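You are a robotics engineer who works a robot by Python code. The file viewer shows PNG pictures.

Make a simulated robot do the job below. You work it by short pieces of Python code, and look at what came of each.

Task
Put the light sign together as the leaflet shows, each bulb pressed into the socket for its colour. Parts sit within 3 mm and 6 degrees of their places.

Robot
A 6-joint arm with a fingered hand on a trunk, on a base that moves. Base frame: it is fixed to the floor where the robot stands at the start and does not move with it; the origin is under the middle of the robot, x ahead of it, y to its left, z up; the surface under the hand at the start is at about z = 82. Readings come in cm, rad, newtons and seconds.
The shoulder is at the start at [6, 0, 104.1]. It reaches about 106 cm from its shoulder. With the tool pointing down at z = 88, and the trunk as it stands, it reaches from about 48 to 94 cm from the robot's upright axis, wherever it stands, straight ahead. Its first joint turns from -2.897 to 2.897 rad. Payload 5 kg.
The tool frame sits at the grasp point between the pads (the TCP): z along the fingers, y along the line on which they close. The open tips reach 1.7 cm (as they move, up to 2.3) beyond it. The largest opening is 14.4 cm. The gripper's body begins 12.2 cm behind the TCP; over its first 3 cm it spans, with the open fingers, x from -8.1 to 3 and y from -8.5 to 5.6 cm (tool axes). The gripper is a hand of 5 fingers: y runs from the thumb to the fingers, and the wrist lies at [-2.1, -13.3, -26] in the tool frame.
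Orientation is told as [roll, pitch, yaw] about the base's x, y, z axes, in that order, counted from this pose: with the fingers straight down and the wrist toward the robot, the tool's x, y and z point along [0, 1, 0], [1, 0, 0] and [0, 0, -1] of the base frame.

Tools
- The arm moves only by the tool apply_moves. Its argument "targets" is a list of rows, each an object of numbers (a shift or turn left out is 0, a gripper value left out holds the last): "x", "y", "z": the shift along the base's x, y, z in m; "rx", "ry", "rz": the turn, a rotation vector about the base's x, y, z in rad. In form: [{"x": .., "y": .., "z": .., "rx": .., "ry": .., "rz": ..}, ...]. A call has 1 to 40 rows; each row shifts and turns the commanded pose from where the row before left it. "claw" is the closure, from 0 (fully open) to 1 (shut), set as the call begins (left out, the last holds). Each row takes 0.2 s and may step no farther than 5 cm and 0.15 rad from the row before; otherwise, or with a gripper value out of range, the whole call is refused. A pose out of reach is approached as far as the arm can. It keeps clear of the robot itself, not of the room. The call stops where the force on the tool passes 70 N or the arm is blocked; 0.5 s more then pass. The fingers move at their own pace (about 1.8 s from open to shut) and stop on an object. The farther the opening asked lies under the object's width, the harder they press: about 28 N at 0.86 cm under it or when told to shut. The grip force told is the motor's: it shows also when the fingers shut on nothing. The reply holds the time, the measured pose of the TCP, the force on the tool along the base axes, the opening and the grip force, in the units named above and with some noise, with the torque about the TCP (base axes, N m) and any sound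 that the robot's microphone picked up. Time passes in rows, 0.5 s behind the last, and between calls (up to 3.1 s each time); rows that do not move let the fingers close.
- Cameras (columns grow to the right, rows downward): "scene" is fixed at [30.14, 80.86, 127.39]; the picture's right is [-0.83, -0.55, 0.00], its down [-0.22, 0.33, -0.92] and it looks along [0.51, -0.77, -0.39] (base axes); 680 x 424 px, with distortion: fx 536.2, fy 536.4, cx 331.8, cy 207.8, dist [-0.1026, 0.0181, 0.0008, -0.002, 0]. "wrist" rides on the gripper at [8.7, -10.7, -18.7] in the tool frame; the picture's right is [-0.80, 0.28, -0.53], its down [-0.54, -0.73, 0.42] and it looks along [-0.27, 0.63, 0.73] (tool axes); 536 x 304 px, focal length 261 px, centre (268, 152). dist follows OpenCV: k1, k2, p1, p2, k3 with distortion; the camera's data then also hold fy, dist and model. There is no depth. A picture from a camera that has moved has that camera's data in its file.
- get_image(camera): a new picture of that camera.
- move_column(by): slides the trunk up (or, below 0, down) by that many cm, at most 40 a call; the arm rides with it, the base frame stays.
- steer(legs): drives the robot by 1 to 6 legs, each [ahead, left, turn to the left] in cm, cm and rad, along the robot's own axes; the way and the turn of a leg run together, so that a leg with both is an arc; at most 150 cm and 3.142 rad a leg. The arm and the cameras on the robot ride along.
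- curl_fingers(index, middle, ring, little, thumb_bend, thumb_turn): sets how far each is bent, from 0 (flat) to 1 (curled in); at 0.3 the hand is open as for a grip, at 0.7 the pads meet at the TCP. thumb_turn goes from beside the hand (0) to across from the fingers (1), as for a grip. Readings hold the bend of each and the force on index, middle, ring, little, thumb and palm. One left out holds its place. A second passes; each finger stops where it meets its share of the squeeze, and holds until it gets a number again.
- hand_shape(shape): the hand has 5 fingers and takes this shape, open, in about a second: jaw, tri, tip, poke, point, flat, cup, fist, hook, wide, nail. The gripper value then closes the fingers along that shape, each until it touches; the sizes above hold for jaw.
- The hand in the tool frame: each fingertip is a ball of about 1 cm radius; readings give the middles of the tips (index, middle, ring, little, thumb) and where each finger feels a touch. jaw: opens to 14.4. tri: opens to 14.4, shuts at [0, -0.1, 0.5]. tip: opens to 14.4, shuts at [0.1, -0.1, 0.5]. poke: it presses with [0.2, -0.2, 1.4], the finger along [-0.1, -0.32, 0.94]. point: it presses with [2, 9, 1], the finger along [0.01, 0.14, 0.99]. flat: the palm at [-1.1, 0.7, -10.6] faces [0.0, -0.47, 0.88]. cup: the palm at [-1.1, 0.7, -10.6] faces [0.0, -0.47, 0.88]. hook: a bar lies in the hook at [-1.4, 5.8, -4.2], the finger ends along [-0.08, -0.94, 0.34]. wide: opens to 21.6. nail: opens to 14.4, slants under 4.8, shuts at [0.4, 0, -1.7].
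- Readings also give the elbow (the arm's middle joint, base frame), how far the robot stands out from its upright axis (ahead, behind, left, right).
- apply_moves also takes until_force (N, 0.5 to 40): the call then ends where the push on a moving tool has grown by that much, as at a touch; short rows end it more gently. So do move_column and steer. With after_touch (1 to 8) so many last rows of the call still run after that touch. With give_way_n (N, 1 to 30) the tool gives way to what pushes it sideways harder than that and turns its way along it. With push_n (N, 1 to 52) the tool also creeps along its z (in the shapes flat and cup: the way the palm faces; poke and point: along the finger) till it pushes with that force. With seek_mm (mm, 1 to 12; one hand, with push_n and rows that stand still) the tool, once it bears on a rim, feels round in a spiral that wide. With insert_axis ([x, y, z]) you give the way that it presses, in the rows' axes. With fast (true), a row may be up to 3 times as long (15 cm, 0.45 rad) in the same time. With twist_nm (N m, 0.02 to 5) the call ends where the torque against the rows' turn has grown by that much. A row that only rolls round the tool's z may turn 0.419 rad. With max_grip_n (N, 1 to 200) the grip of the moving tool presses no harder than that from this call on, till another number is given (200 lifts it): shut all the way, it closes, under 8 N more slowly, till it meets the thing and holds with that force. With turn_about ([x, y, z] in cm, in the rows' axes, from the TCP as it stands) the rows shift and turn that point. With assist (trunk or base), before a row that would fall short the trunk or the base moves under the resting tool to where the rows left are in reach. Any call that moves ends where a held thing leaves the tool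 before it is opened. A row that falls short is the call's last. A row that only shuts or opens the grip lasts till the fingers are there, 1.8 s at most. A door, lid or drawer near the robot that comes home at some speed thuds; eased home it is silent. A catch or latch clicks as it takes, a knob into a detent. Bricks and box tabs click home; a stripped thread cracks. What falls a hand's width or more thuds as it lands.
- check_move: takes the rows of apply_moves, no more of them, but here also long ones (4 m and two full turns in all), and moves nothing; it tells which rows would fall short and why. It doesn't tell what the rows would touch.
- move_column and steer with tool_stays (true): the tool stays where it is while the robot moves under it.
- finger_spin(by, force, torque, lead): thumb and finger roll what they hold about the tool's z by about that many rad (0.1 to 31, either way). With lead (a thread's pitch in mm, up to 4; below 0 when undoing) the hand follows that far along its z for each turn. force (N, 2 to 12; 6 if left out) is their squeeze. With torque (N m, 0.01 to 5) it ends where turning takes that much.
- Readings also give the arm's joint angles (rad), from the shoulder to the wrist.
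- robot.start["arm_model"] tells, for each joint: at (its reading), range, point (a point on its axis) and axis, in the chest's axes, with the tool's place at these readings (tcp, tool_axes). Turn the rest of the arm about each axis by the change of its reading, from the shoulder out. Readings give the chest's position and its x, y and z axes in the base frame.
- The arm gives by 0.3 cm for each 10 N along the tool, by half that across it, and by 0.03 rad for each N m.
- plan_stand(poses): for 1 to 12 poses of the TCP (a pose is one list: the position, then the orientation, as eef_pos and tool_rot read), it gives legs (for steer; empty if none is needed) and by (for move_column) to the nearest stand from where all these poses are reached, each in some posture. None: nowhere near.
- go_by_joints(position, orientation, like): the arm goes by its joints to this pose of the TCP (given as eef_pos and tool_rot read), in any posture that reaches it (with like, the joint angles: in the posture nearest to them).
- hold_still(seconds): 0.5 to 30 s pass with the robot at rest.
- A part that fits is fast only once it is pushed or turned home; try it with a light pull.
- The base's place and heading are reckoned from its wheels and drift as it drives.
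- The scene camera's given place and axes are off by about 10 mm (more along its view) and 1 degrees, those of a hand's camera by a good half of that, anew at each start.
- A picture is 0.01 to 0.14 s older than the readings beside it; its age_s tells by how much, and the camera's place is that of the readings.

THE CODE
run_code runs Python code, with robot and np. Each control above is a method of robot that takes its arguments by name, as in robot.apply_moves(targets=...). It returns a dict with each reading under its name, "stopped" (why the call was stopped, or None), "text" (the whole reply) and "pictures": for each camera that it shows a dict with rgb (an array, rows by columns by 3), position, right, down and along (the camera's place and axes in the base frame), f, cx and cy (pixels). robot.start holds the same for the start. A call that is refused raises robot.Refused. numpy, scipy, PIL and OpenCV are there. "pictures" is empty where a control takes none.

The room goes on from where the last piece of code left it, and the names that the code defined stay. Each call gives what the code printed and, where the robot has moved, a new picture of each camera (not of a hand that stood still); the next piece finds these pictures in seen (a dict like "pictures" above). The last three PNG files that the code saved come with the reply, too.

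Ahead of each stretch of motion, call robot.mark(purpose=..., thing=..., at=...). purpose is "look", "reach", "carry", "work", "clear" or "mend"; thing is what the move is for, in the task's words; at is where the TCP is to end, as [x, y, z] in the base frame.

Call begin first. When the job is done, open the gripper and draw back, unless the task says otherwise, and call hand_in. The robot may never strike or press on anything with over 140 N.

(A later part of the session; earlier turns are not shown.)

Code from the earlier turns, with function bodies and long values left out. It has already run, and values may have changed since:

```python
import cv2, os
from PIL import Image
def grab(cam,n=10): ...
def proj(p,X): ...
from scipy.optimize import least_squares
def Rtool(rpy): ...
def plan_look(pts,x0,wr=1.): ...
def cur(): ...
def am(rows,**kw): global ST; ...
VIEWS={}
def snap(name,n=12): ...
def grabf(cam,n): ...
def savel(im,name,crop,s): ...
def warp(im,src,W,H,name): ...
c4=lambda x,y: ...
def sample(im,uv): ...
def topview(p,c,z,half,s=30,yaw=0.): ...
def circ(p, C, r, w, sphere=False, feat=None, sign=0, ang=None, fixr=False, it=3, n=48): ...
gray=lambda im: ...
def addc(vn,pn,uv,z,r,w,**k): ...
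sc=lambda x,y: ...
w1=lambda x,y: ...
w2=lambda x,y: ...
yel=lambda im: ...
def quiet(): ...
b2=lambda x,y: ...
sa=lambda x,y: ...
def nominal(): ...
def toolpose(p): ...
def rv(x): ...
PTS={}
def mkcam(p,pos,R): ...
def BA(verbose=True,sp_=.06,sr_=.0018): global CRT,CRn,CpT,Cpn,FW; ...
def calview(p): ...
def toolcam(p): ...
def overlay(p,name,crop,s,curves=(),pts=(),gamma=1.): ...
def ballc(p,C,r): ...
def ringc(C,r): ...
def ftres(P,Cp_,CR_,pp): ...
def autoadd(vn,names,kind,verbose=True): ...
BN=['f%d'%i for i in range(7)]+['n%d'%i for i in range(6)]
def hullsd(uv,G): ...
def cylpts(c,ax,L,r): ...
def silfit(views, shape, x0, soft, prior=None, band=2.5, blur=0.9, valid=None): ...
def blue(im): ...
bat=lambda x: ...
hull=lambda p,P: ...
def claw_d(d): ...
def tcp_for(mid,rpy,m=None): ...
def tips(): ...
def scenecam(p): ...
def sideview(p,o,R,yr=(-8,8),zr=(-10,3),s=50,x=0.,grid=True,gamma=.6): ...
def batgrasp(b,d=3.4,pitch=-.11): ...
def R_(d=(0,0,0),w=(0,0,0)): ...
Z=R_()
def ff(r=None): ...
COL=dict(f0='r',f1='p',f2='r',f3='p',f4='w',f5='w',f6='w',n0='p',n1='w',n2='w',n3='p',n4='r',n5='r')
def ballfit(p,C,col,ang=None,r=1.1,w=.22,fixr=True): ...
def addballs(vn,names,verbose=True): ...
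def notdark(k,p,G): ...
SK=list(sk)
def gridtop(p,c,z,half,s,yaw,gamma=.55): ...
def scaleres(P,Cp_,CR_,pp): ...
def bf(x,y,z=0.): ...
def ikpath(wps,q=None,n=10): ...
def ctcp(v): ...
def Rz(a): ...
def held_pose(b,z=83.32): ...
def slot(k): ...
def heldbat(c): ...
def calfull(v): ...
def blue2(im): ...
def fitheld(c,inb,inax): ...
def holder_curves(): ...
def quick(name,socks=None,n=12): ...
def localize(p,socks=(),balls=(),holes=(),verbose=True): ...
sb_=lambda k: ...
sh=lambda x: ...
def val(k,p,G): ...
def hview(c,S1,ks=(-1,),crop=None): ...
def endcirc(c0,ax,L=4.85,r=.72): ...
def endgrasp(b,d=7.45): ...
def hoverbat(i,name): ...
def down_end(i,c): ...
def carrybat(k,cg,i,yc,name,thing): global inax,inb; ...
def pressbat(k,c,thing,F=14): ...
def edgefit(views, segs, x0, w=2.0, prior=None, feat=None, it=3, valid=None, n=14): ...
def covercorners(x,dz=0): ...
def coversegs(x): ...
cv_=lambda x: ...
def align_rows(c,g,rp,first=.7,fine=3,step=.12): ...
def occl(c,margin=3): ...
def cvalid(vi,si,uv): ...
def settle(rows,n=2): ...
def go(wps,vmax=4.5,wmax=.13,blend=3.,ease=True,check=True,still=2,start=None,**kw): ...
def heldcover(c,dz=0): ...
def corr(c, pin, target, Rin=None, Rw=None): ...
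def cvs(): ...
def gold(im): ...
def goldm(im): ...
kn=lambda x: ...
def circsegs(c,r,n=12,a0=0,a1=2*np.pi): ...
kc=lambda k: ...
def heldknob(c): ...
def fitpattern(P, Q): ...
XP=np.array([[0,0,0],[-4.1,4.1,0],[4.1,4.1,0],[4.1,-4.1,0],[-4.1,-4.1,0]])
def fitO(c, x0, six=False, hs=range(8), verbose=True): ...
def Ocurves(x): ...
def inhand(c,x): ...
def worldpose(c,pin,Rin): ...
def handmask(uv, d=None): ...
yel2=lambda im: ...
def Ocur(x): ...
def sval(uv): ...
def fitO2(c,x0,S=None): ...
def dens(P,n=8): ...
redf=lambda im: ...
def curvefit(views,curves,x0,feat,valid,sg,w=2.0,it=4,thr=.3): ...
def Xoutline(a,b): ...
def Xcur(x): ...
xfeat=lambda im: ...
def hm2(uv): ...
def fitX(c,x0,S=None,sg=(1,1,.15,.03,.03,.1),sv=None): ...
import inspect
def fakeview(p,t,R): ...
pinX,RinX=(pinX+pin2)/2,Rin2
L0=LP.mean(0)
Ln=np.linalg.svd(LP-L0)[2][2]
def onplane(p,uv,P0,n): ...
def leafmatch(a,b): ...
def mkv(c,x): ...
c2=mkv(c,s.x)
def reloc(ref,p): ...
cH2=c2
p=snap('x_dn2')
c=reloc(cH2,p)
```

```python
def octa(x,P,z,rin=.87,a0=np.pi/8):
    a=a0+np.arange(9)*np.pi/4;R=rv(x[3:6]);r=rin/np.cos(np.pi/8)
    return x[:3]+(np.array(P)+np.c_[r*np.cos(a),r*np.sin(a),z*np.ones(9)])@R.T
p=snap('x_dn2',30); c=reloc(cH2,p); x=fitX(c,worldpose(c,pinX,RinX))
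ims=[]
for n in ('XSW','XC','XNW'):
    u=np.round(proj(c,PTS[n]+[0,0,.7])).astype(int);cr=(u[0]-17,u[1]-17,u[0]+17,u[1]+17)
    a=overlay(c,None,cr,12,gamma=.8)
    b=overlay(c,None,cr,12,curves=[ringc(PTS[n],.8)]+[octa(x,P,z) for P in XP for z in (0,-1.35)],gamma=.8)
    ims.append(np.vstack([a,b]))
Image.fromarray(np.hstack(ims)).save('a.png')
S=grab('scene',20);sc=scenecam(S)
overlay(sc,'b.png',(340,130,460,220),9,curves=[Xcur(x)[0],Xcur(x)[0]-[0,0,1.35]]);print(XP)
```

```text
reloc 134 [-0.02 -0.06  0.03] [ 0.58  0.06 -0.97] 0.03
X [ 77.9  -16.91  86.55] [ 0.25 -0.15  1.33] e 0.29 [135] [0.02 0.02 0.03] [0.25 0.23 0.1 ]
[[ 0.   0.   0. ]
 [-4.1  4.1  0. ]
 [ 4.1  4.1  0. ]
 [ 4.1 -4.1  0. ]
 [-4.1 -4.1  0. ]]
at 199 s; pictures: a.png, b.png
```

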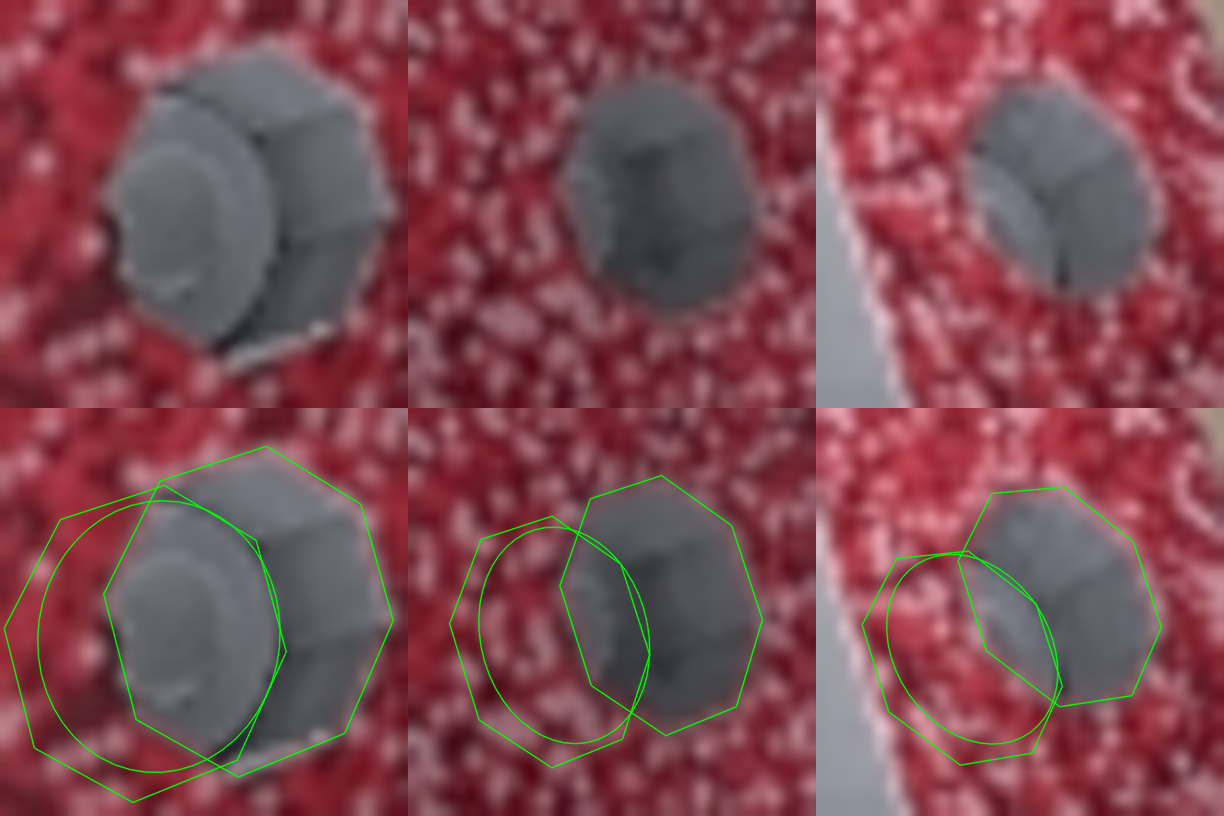

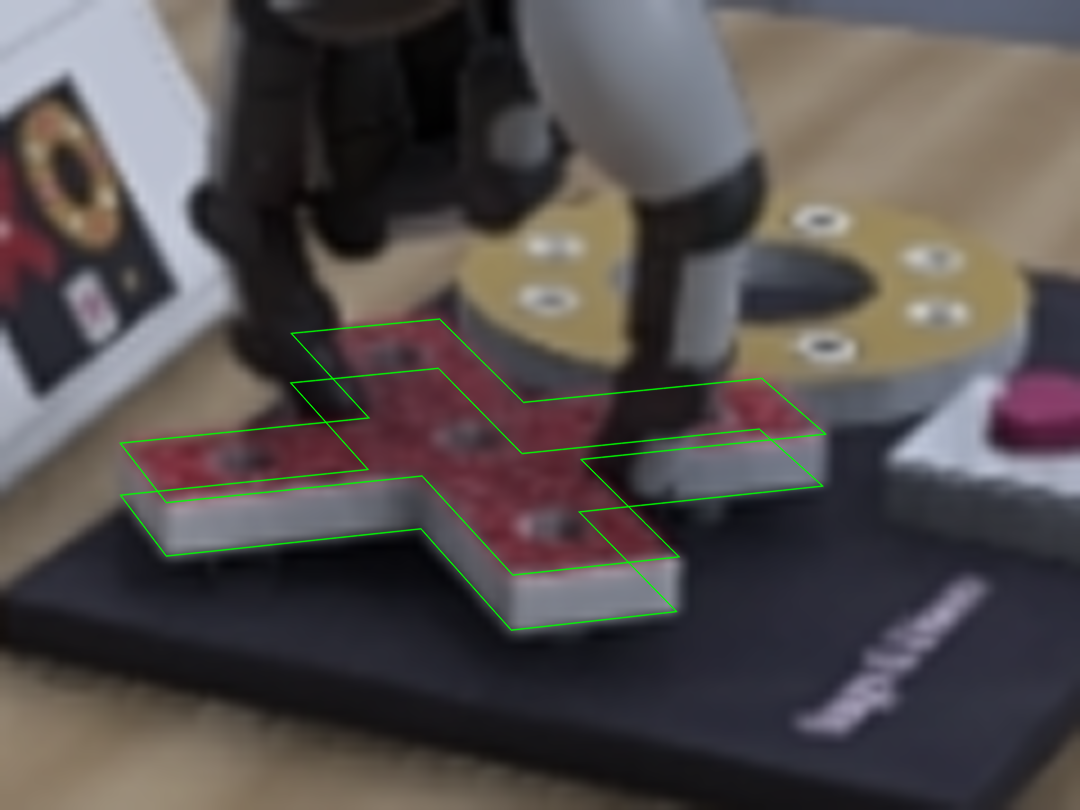

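```python
robot.mark(purpose='work',thing='letter X',at=[78.0,-16.8,85.8])
r=am([R_([0,0,-.15])]*9,until_force=9); ff()
p=snap('x_dn3'); c=reloc(cH2,p); x=fitX(c,worldpose(c,pinX,RinX))
overlay(c,'a.png',(130,110,330,304),5,curves=[ringc(PTS[n],.8) for n in SK[:5]],gamma=.7);
```

```text
{'t': 201.2, 'eef_pos': [78.06, -16.81, 85.95], 'tool_rot': [-0.137, -0.034, 0.025], 'wrist_force': [-0.6, -0.9, 2.3], 'wrist_torque': [-0.01, 0.14, -0.06], 'grip_width': 5.77, 'finger_force': 13.7, 'stopped': None}
{'bend': [0.54, 1.0, 1.0, 1.0, 0.54, 1.0], 'finger forces': [16.5, 0.1, 0.0, 0.0, 19.2, 0.0], 'fingertips': [[-0.06, 3.72, 0.57], [-1.15, -0.45, -8.33], [-3.48, -0.62, -9.33], [-5.22, -0.79, -10.1], [-0.02, -4.2, 0.37]], 'touch': [[0.05, 3.22, 0.56], None, None, None, [0.2, -3.83, 0.6]]}
EXTRA ['touch: [[0.05, 3.22, 0.56], -, -, -, [0.2, -3.83, 0.6]]']
reloc 109 [ 0.02  0.04 -0.03] [ 0.74 -0.3  -1.09] 0.07
X [ 77.85 -16.79  85.45] [0.38 0.1  1.25] e 0.30 [133] [0.02 0.02 0.04] [0.24 0.24 0.1 ]
at 201 s; pictures: scene, wrist, a.png
```

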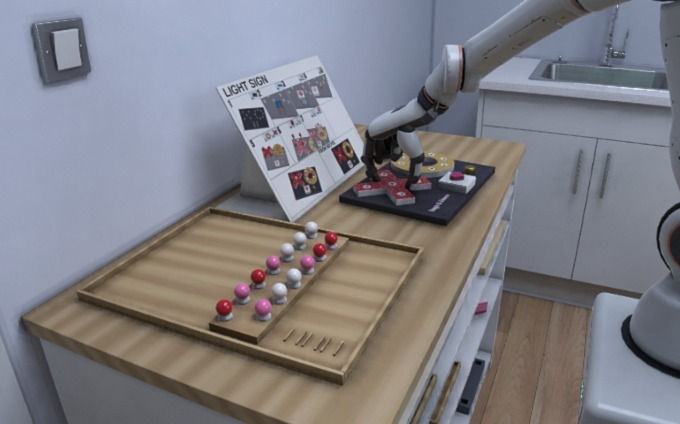

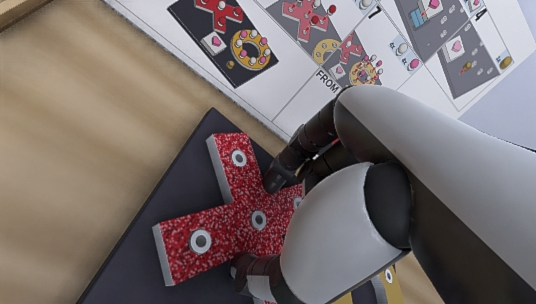

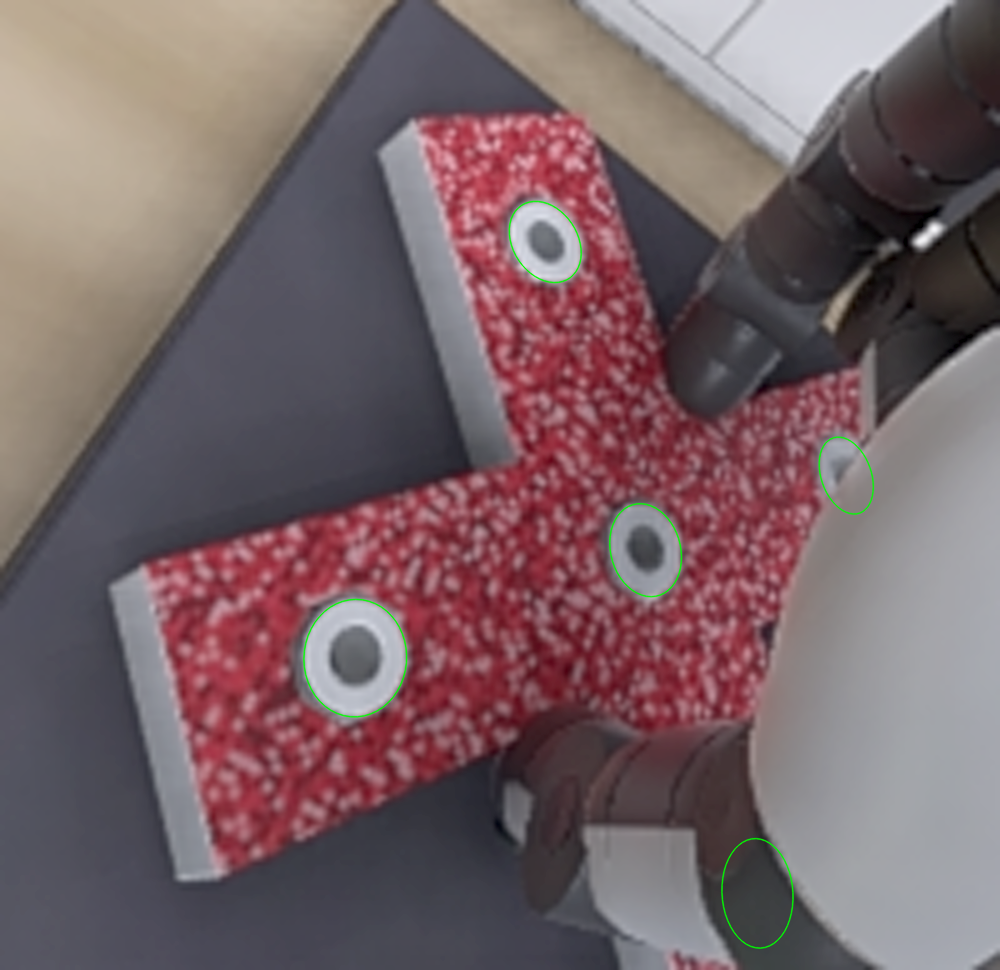

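```python
r=am([R_([0,0,-.1])]*4,until_force=7); ff()
p=snap('x_dn4'); c=localize(p,socks=['XSW','XC','XNW']); x=fitX(c,worldpose(c,pinX,RinX))
S=grab('scene',20);sc=scenecam(S)
overlay(sc,'b.png',(340,130,460,220),9);
```

```text
{'t': 202.5, 'eef_pos': [78.11, -16.84, 85.91], 'tool_rot': [-0.134, -0.024, 0.025], 'wrist_force': [0.0, -0.3, 0.8], 'wrist_torque': [0.02, 0.04, 0.0], 'grip_width': 5.77, 'finger_force': 14.2, 'stopped': "stopped in row 4: the force on the tool changed by as much as was asked; the commanded pose now lies on the row's line, as far along as the tool got"}
{'bend': [0.54, 1.0, 1.0, 1.0, 0.54, 1.0], 'finger forces': [17.1, 0.0, 0.1, 0.0, 18.3, 0.0], 'fingertips': [[-0.06, 3.72, 0.57], [-1.15, -0.45, -8.33], [-3.48, -0.62, -9.33], [-5.22, -0.79, -10.1], [-0.02, -4.2, 0.37]], 'touch': [[0.03, 3.19, 0.6], None, None, None, [-0.05, -3.7, 0.49]]}
EXTRA ['touch: [[0.03, 3.19, 0.6], -, -, -, [-0.05, -3.7, 0.49]]', "stopped in row 4: the force on the tool changed by as much as was asked; the commanded pose now lies on the row's line, as far along as the tool got"]
loc n=3 d [-0.05  0.05 -0.04] [-0.08  0.13  0.12] rms 0.05 tcp [ 78.07 -16.81  85.85]
X [ 77.93 -16.82  85.39] [0.36 0.57 1.3 ] e 0.25 [133] [0.02 0.02 0.04] [0.24 0.24 0.1 ]
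at 202 s; pictures: scene, wrist, b.png
```

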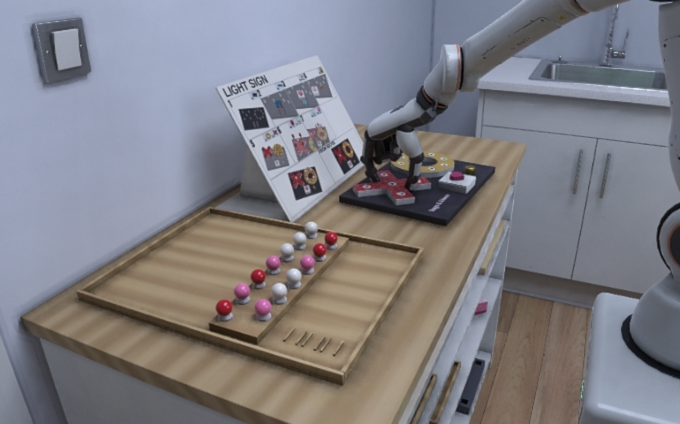

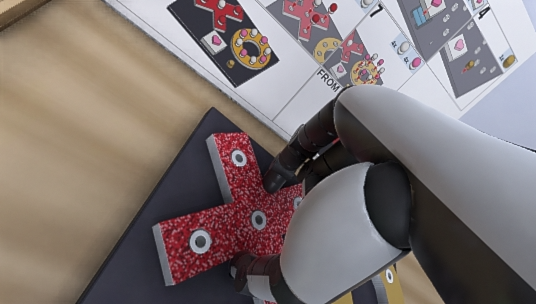

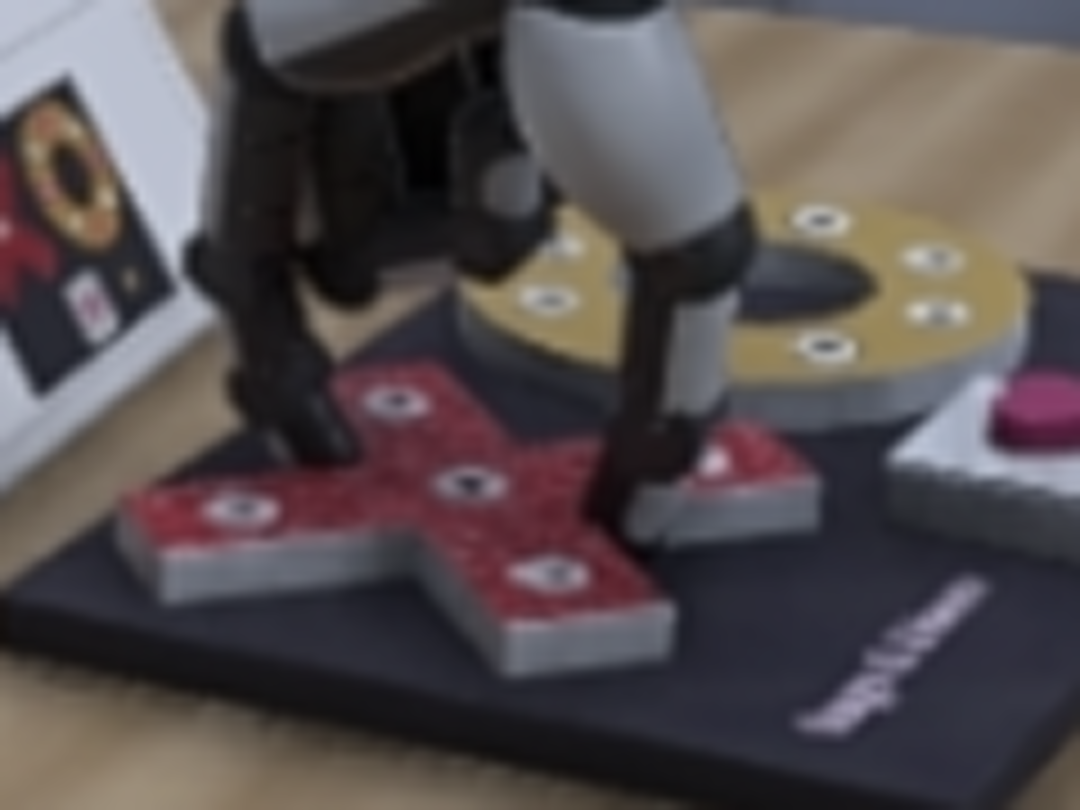

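```python
MIDB=np.array([0,0.02,0.55]); PB=-0.04
def RBU(yaw): return Rtool([0,PB,yaw])
robot.mark(purpose='clear',thing='letter X',at=[78.1,-16.5,88.5])
r=am([R_([0,0,.1]),Z,R_([0,0,.4]),R_([0,0,.9]),R_([0,.2,1.3])],claw=claw_d(9.4)); ff()
LEFT=list(BN); cur_b='n5'
gB=PTS[cur_b]-RBU(.14)@MIDB
robot.mark(purpose='reach',thing='red bulb',at=[float(v) for v in gB])
r=go([((77.5,-13,91.8),None),(gB+[0,-2.5,5.2],RBU(.14)),(gB+[0,0,2.6],RBU(.14))],claw=claw_d(5.7),blend=4); ff()
p=snap('n5h'); c=localize(p,balls=LEFT); print(gB-c['tcp'],tips())
overlay(c,'a.png',(0,60,400,304),3,curves=[ballc(c,PTS[n],1.15) for n in LEFT]);
```

```text
{'t': 204.0, 'eef_pos': [77.93, -16.51, 88.57], 'tool_rot': [-0.135, -0.027, 0.025], 'wrist_force': [0.9, 0.6, -0.2], 'wrist_torque': [0.0, 0.01, -0.01], 'grip_width': 7.26, 'finger_force': 0.1, 'stopped': None}
{'bend': [0.49, 0.93, 0.96, 0.97, 0.49, 1.0], 'finger forces': [0.0, 0.0, 0.1, 0.1, 0.0, 0.0], 'fingertips': [[-0.04, 4.63, 0.67], [-1.25, -0.48, -6.72], [-3.52, -1.23, -8.07], [-5.28, -1.28, -8.88], [0.02, -4.74, 0.4]]}
{'t': 207.1, 'eef_pos': [75.2, 11.85, 88.58], 'tool_rot': [0.0, -0.043, 0.143], 'wrist_force': [-0.1, 0.1, -0.3], 'wrist_torque': [0.01, 0.0, 0.0], 'grip_width': 3.46, 'finger_force': 0.1, 'stopped': None}
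{'bend': [0.6, 0.93, 0.95, 0.96, 0.61, 1.0], 'finger forces': [0.1, 0.1, 0.1, 0.0, 0.0, 0.0], 'fingertips': [[0.01, 2.69, 0.54], [-1.21, -0.57, -6.72], [-3.5, -1.02, -7.91], [-5.12, -1.21, -8.73], [0.01, -3.07, 0.46]]}
EXTRA ['mean force: [0.52, -0.19, 0.06]']
loc n=12 d [ 0.02 -0.01  0.02] [ 1.73 -0.12 -0.11] rms 0.14 tcp [75.22 11.8  88.6 ]
[-0.09  0.08 -2.41] (array([77.88, 12.25, 88.16]), array([72.18, 11.43, 87.99]))
at 207 s; pictures: scene, wrist, a.png
```

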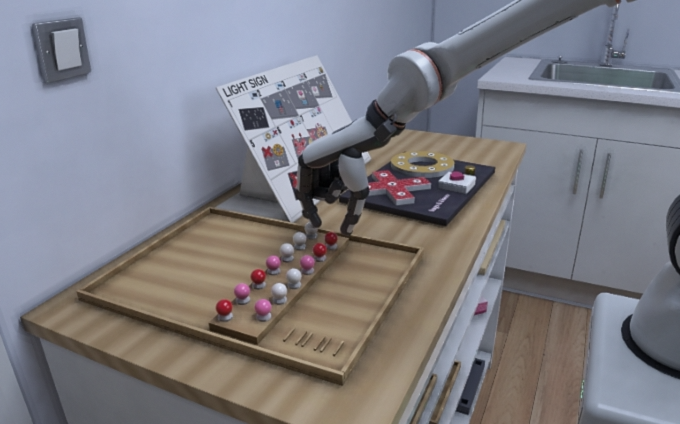

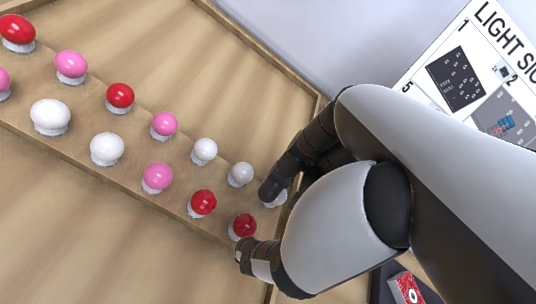

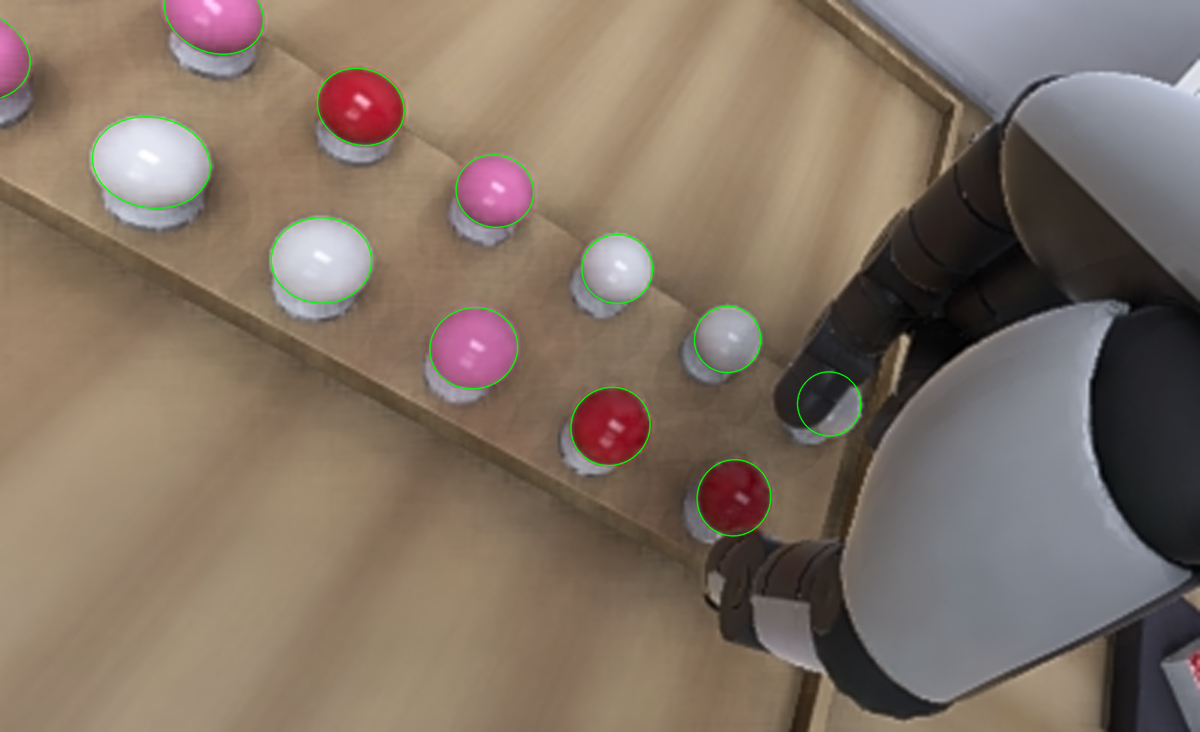

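```python
def down_rows(d,w=np.zeros(3),prof=((.5,.25),(.5,.35),(0,.25),(0,.15))):
    return [R_([d[0]*a,d[1]*a,d[2]*b],np.array(w)*a) for a,b in prof]
d=gB-c['tcp']
r=am(down_rows(d)+[Z],until_force=4); ff()
p=snap('n5d'); c=localize(p,balls=LEFT); print(gB-c['tcp'],'bulb in tool',c['Rt'].T@(PTS[cur_b]-c['tcp']))
overlay(c,'a.png',(200,160,320,280),7,curves=[ballc(c,PTS[n],1.15) for n in LEFT],gamma=.7);
```

```text
{'t': 208.5, 'eef_pos': [75.0, 11.82, 86.22], 'tool_rot': [0.0, -0.043, 0.141], 'wrist_force': [0.2, 0.6, 0.8], 'wrist_torque': [0.01, 0.0, 0.0], 'grip_width': 3.46, 'finger_force': 0.0, 'stopped': None}
{'bend': [0.6, 0.93, 0.95, 0.96, 0.61, 1.0], 'finger forces': [0.0, 0.0, 0.1, 0.0, 0.0, 0.1], 'fingertips': [[0.01, 2.69, 0.54], [-1.21, -0.57, -6.72], [-3.5, -1.02, -7.91], [-5.12, -1.21, -8.73], [0.01, -3.07, 0.46]]}
loc n=10 d [ 0.06 -0.04  0.01] [ 0.35 -0.72 -1.57] rms 0.14 tcp [75.12 11.78 86.28]
[ 0.01  0.1  -0.09] bulb in tool [0.1  0.04 0.64]
at 209 s; pictures: scene, wrist, a.png
```

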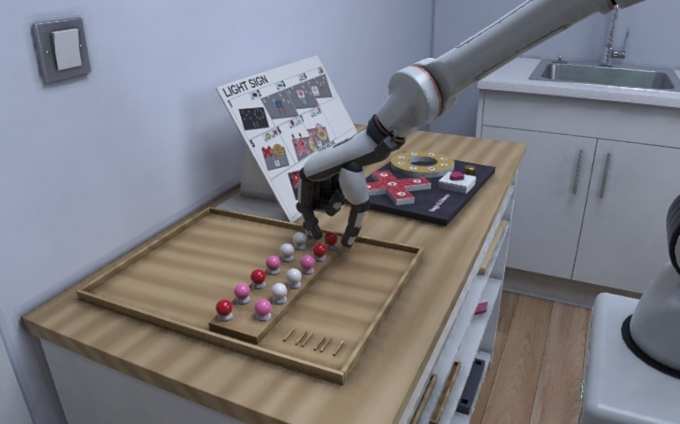

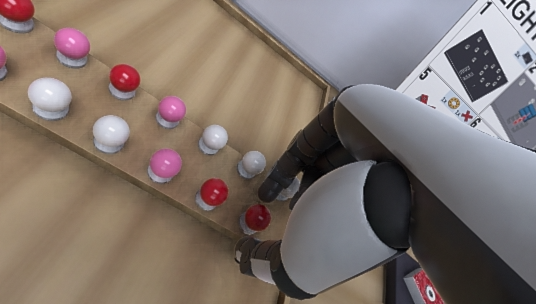

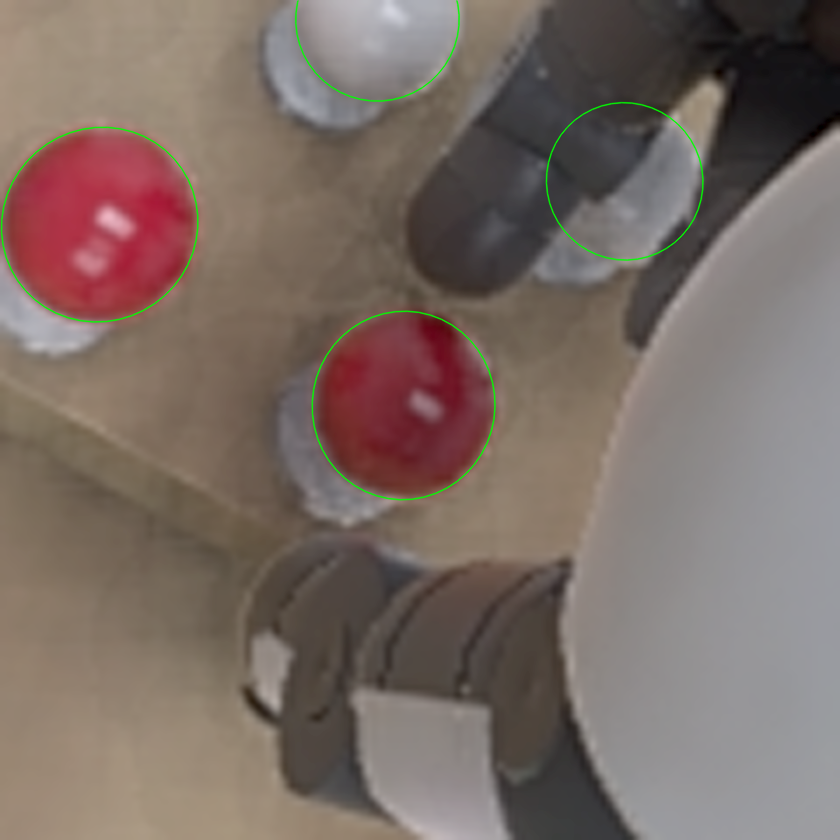

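```python
r=am([R_([0,.1,-.08])]+[Z]*5,claw=1.0,max_grip_n=16); ff()
p=snap('n5g'); c=localize(p,balls=[n for n in LEFT if n!=cur_b]); print(gB-c['tcp'],'bulb in tool',c['Rt'].T@(PTS[cur_b]-c['tcp']))
overlay(c,'a.png',(200,160,320,280),7,curves=[ballc(c,PTS[n],1.15) for n in LEFT],gamma=.7);
```

```text
{'t': 210.2, 'eef_pos': [75.08, 11.99, 86.22], 'tool_rot': [0.0, -0.043, 0.143], 'wrist_force': [0.7, -0.4, 0.7], 'wrist_torque': [0.03, 0.02, 0.03], 'grip_width': 1.98, 'finger_force': 16.0, 'stopped': None}
{'bend': [0.64, 0.98, 1.0, 1.0, 0.65, 1.0], 'finger forces': [14.0, 0.0, 0.0, 0.0, 14.5, 0.1], 'fingertips': [[0.16, 1.94, 0.55], [-1.2, -0.63, -7.67], [-3.55, -1.03, -8.82], [-5.05, -1.05, -9.62], [-0.02, -1.87, 0.42]], 'touch': [[0.18, 1.4, 0.7], None, None, None, [0.03, -1.12, 0.65]]}
EXTRA ['mean force: [-0.03, -0.1, 0.13]', 'touch: [[0.18, 1.4, 0.7], -, -, -, [0.03, -1.12, 0.65]]']
loc n=9 d [-0.01 -0.13  0.03] [-0.22 -0.44 -1.66] rms 0.12 tcp [75.13 11.85 86.3 ]
[-0.    0.03 -0.11] bulb in tool [0.03 0.02 0.66]
at 210 s; pictures: scene, wrist, a.png
```

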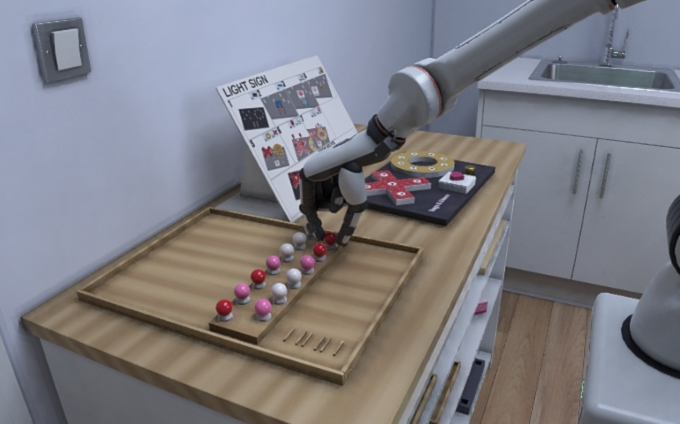

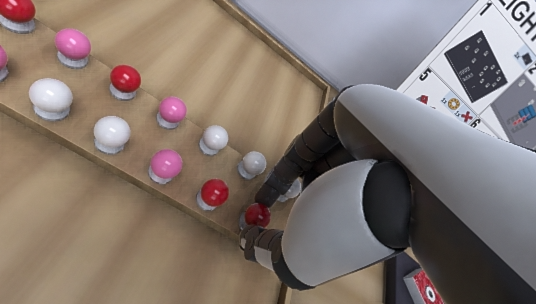

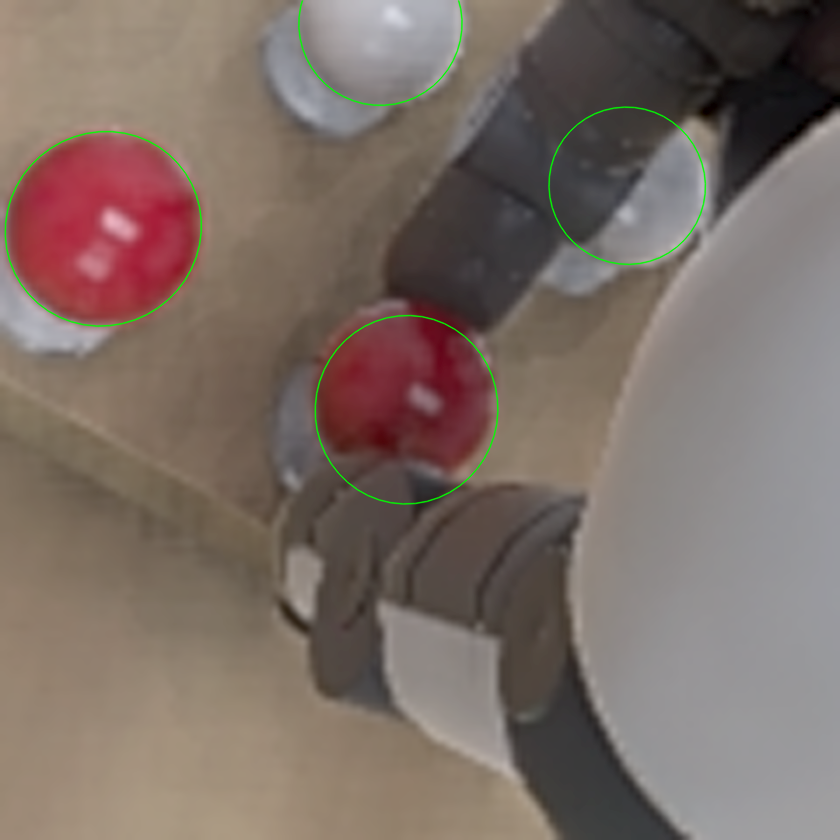

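```python
SOCK='XSE'
robot.mark(purpose='carry',thing='red bulb',at=[float(PTS[SOCK][0]),float(PTS[SOCK][1]),87.7])
r=am([R_([0,0,.4]),R_([0,0,.8]),R_([0,0,1.2]),R_([0,0,1.4]),R_([0,-.3,1.2])]); ff()
LEFT.remove(cur_b)
p=snap('n5l',20); c=localize(p,balls=LEFT)
Cb=c['tcp']+c['Rt']@np.array([.06,.17,.66])
overlay(c,'a.png',(220,180,300,260),11,gamma=.7);
S=grab('scene',20);sc=scenecam(S);u=np.round(proj(sc,Cb)).astype(int)
overlay(sc,'b.png',(u[0]-30,u[1]-25,u[0]+30,u[1]+45),14,pts=[Cb,Cb-[0,0,1.68],Cb-[0,0,2.68]],gamma=.7);
```

```text
{'t': 211.6, 'eef_pos': [75.17, 11.65, 91.38], 'tool_rot': [0.0, -0.043, 0.141], 'wrist_force': [-0.1, -0.3, 0.1], 'wrist_torque': [-0.01, 0.01, -0.01], 'grip_width': 1.97, 'finger_force': 16.0, 'stopped': None}
{'bend': [0.64, 1.0, 1.0, 1.0, 0.65, 1.0], 'finger forces': [13.8, 0.1, 0.0, 0.0, 13.9, 0.0], 'fingertips': [[0.16, 1.94, 0.55], [-1.21, -0.27, -8.32], [-3.65, -0.65, -9.19], [-5.28, -0.7, -10.05], [-0.02, -1.87, 0.42]], 'touch': [[0.11, 1.33, 0.79], None, None, None, [0.17, -1.08, 0.68]]}
EXTRA ['touch: [[0.11, 1.33, 0.79], -, -, -, [0.17, -1.08, 0.68]]']
loc n=10 d [-0.12 -0.08  0.01] [ 1.46  0.82 -0.59] rms 0.15 tcp [75.08 11.6  91.47]
at 212 s; pictures: scene, wrist, a.png, b.png
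```

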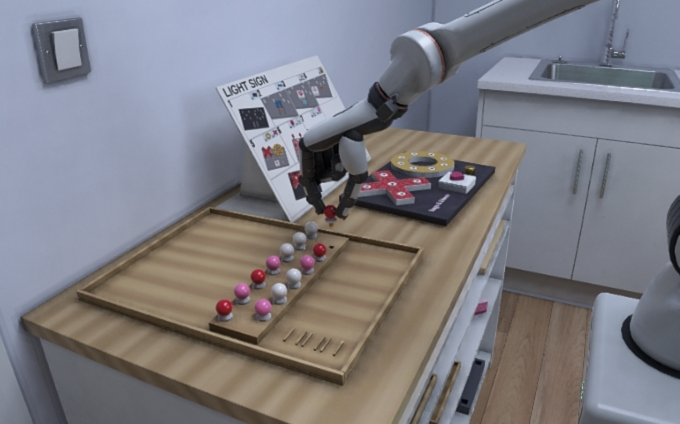

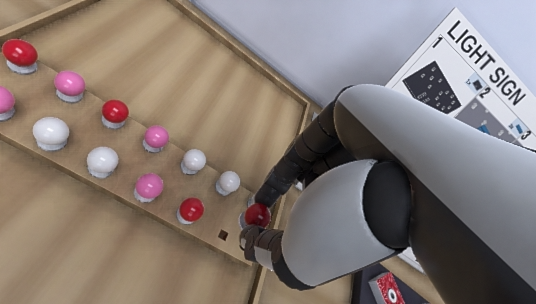

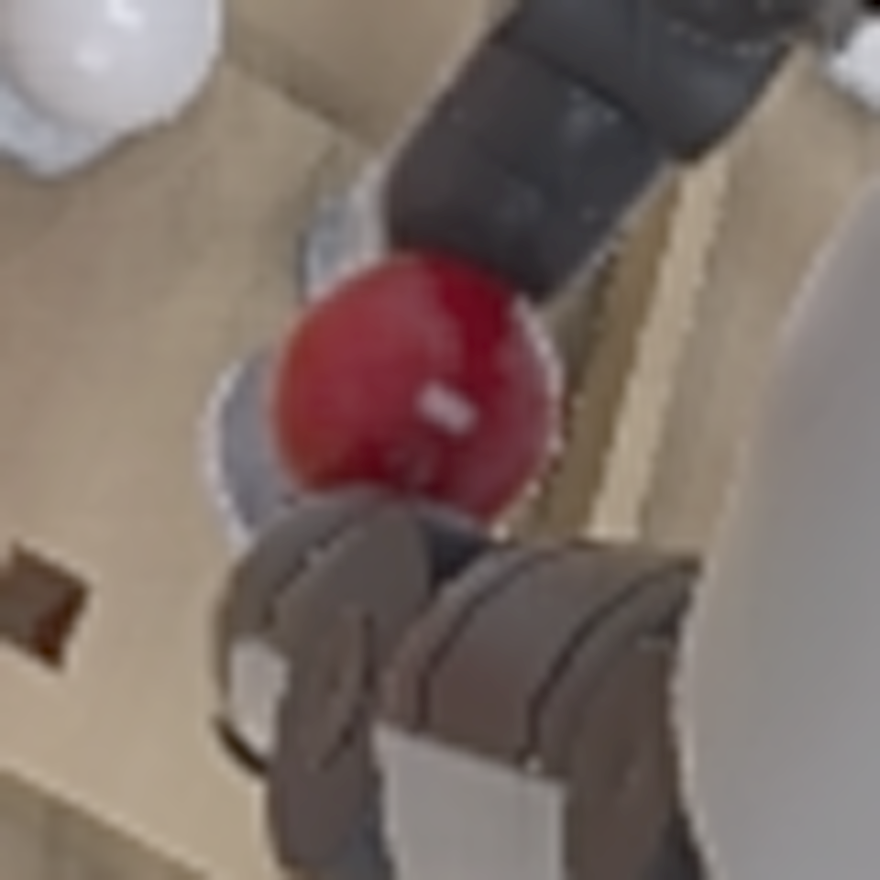

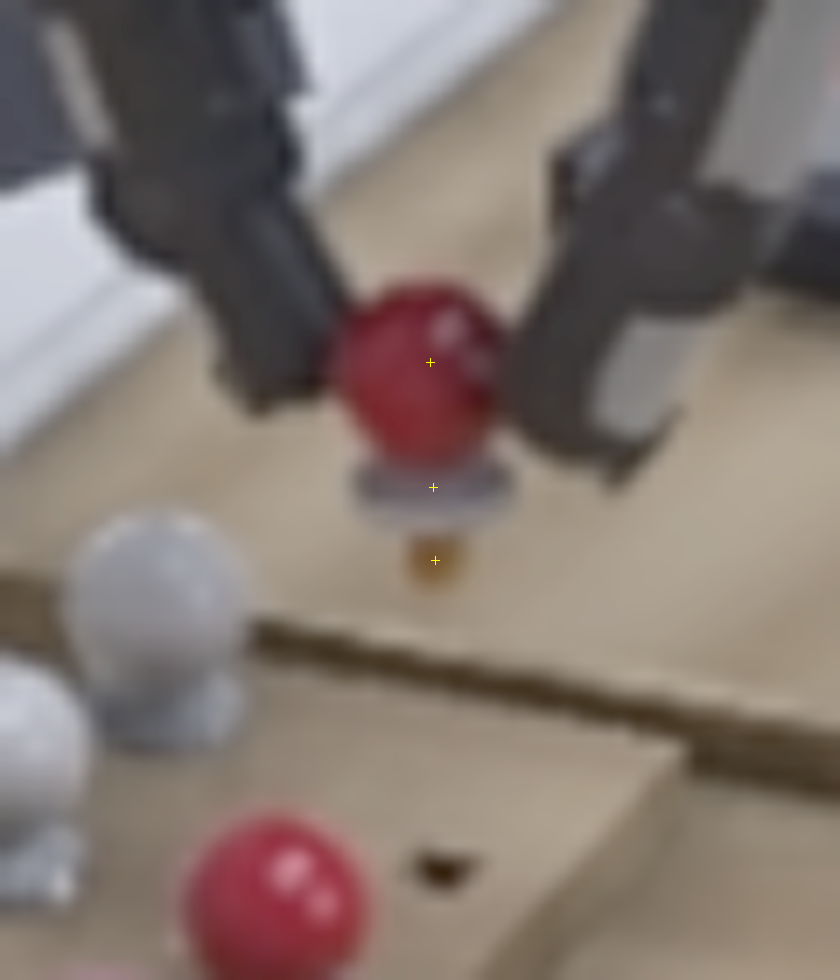

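```python
BG=dict(r=1.14,rc=1.0,h1=1.42,h2=1.68,rs=.35,h3=2.85)
def axis_of(t): 
    a=np.array([t[0],t[1],1.]);return a/np.linalg.norm(a)
def bulbcurves(p,C,a,G=None):
    G=G or BG
    v=C-p['position'];D=np.linalg.norm(v);v=v/D
    e1=a-v*(a@v);e1/=np.linalg.norm(e1);e2=np.cross(v,e1)
    th=np.linspace(-np.pi,np.pi,61);rr=G['r']/np.sqrt(1-(G['r']/D)**2)
    sph=C+rr*(np.outer(np.cos(th),e1)+np.outer(np.sin(th),e2))
    f=np.cross(a,e2);f*=np.sign(-f@v)   # toward the camera, in the collar's plane
    t2=np.linspace(-1.75,1.75,31)
    col=C-a*G['h2']+G['rc']*(np.outer(np.cos(t2),f)+np.outer(np.sin(t2),e2))
    hs=np.linspace(G['h2']+.55,G['h3']-.12,5)
    sl=C-np.outer(hs,a)+G['rs']*e2; sr=C-np.outer(hs,a)-G['rs']*e2
    t3=np.linspace(-1.,1.,5)
    tip=C-a*G['h3']+G['rs']*(np.outer(np.cos(t3),f)+np.outer(np.sin(t3),e2))
    return dict(sph=sph,col=col,sl=sl,sr=sr,tip=tip)
def labim(p):
    im=cv2.cvtColor((p['rgb'].astype(np.float32)/255).clip(0,1),cv2.COLOR_RGB2Lab);return im
def edges(p,im,P,w):
    uv=proj(p,P);t=np.gradient(uv,axis=0);nn=np.c_[-t[:,1],t[:,0]];nn/=np.linalg.norm(nn,axis=1,keepdims=True)
    s=np.linspace(-w,w,41);pr=sample(im,uv[:,None,:]+s[None,:,None]*nn[:,None,:]);g=np.linalg.norm(np.gradient(pr,axis=1),axis=2)/(s[1]-s[0])
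    g=cv2.GaussianBlur(g.astype(np.float32),(11,1),2.5);j=g.argmax(1)
    return uv+s[j][:,None]*nn,nn,g.max(1),(j>0)&(j<40)
# collar size from the bulbs in the rack
data=[]
for nm in ('n5h','n5d','n5l'):
    cc=localize(VIEWS[nm],balls=LEFT,verbose=False);im=labim(cc)
    for n in LEFT:
        u=proj(cc,PTS[n])
        if not(25<u[0]<245 and 25<u[1]<280) or COL[n]=='w': continue
        C,_,_=ballfit(cc,PTS[n],COL[n],r=1.14)
        cv=bulbcurves(cc,C,np.array([0,0,1.]));e,nn,gm,ok=edges(cc,im,cv['col'],2.2);ok[:4]=ok[-4:]=False
        data.append((cc,C,e[ok],nn[ok],ok))
def f(y):
    G=dict(BG,rc=y[0],h2=y[1]);return np.concatenate([((proj(cc,bulbcurves(cc,C,np.array([0,0,1.]),G)['col'][ok])-e)*nn).sum(1) for cc,C,e,nn,ok in data])
s=least_squares(f,[1,1.68],loss='cauchy',f_scale=.3);print(s.x,np.median(np.abs(s.fun)),len(data))
BG['rc'],BG['h2']=s.x
cc=localize(VIEWS['n5d'],balls=LEFT,verbose=False)
overlay(cc,'a.png',(135,85,300,245),6,curves=[bulbcurves(cc,PTS[n],np.array([0,0,1.]))[k] for n in BN for k in('sph','col')]);
```

```text
[1.03 1.48] 0.21270963161955558 15
at 212 s; pictures: a.png
```

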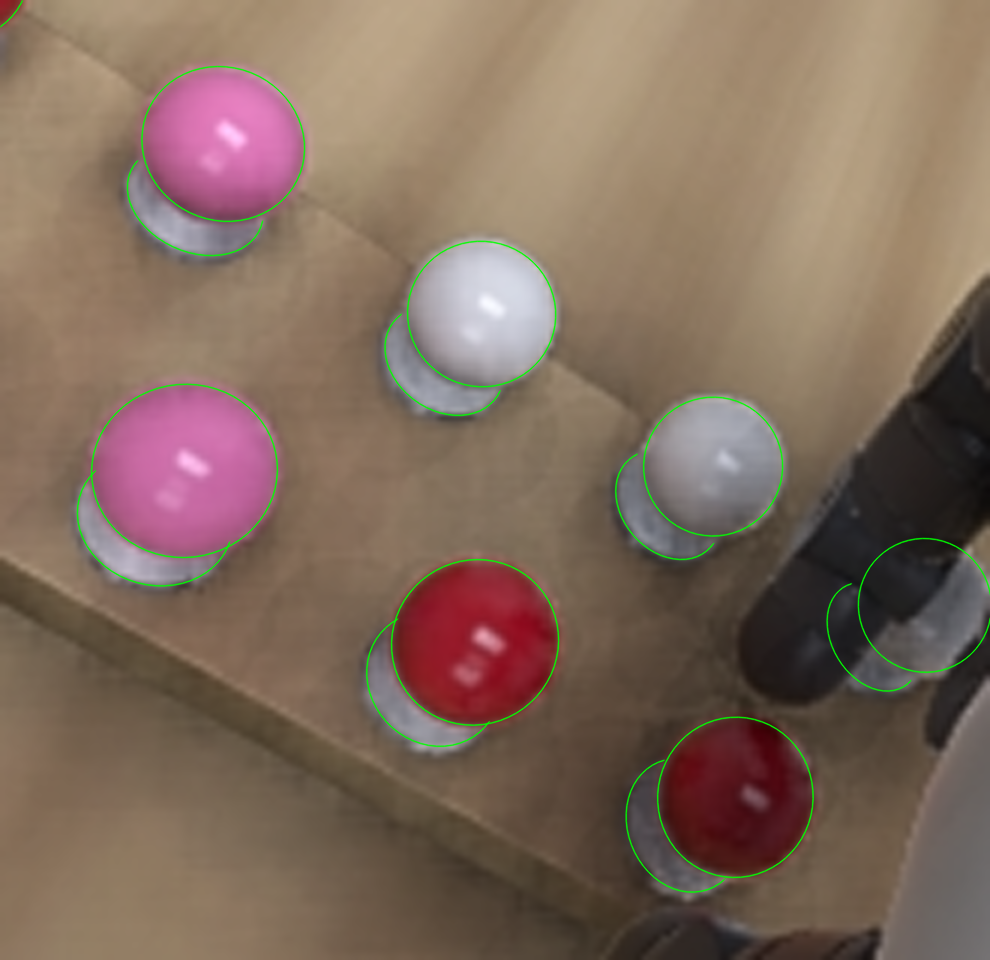

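```python
RY=.137;RZ=83.97
def sq(C,h,yaw=RY): return np.array(C)+dens(np.array([[h,h,0],[-h,h,0],[-h,-h,0],[h,-h,0],[h,h,0]]),6)@Rz(yaw).T
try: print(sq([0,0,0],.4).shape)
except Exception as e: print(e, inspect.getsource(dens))
def rackhole(c,n):
    C0=np.r_[PTS[n][:2],RZ]
    x,e,k,cov=curvefit([c],lambda x:[sq([x[0],x[1],RZ],x[2])],np.r_[C0[:2],.4],lambda im:im.mean(2),lambda vi,uv:np.ones(len(uv),bool),np.array([.5,.5,.2]),w=1.5)
    return x,e
cL=localize(VIEWS['n5l'],balls=LEFT)
h,e=rackhole(cL,'n5');print(h,e,PTS['n5'])
cG=localize(VIEWS['n5g'],balls=LEFT);cD=localize(VIEWS['n5d'],balls=LEFT)
print('stem in tool at grip',cG['Rt'].T@(np.r_[h[:2],RZ-1.1]-cG['tcp']))
ims=[overlay(q,None,(230,195,280,245),8,gamma=.7) for q in (cD,cG,cL)]
u=np.round(proj(cL,np.r_[h[:2],RZ])).astype(int)
ims.append(overlay(cL,None,(u[0]-12,u[1]-12,u[0]+13,u[1]+13),16,curves=[sq([h[0],h[1],RZ],h[2])]))
Image.fromarray(np.vstack([np.hstack(ims[:2]),np.hstack(ims[2:])])).save('a.png')
```

```text
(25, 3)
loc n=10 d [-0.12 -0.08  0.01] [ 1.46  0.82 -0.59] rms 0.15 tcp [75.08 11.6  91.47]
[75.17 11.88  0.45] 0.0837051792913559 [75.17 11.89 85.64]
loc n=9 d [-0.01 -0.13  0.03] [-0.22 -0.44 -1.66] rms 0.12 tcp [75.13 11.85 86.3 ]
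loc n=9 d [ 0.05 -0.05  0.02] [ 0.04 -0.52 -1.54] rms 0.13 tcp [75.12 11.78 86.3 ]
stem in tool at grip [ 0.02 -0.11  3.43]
at 212 s; pictures: a.png
```

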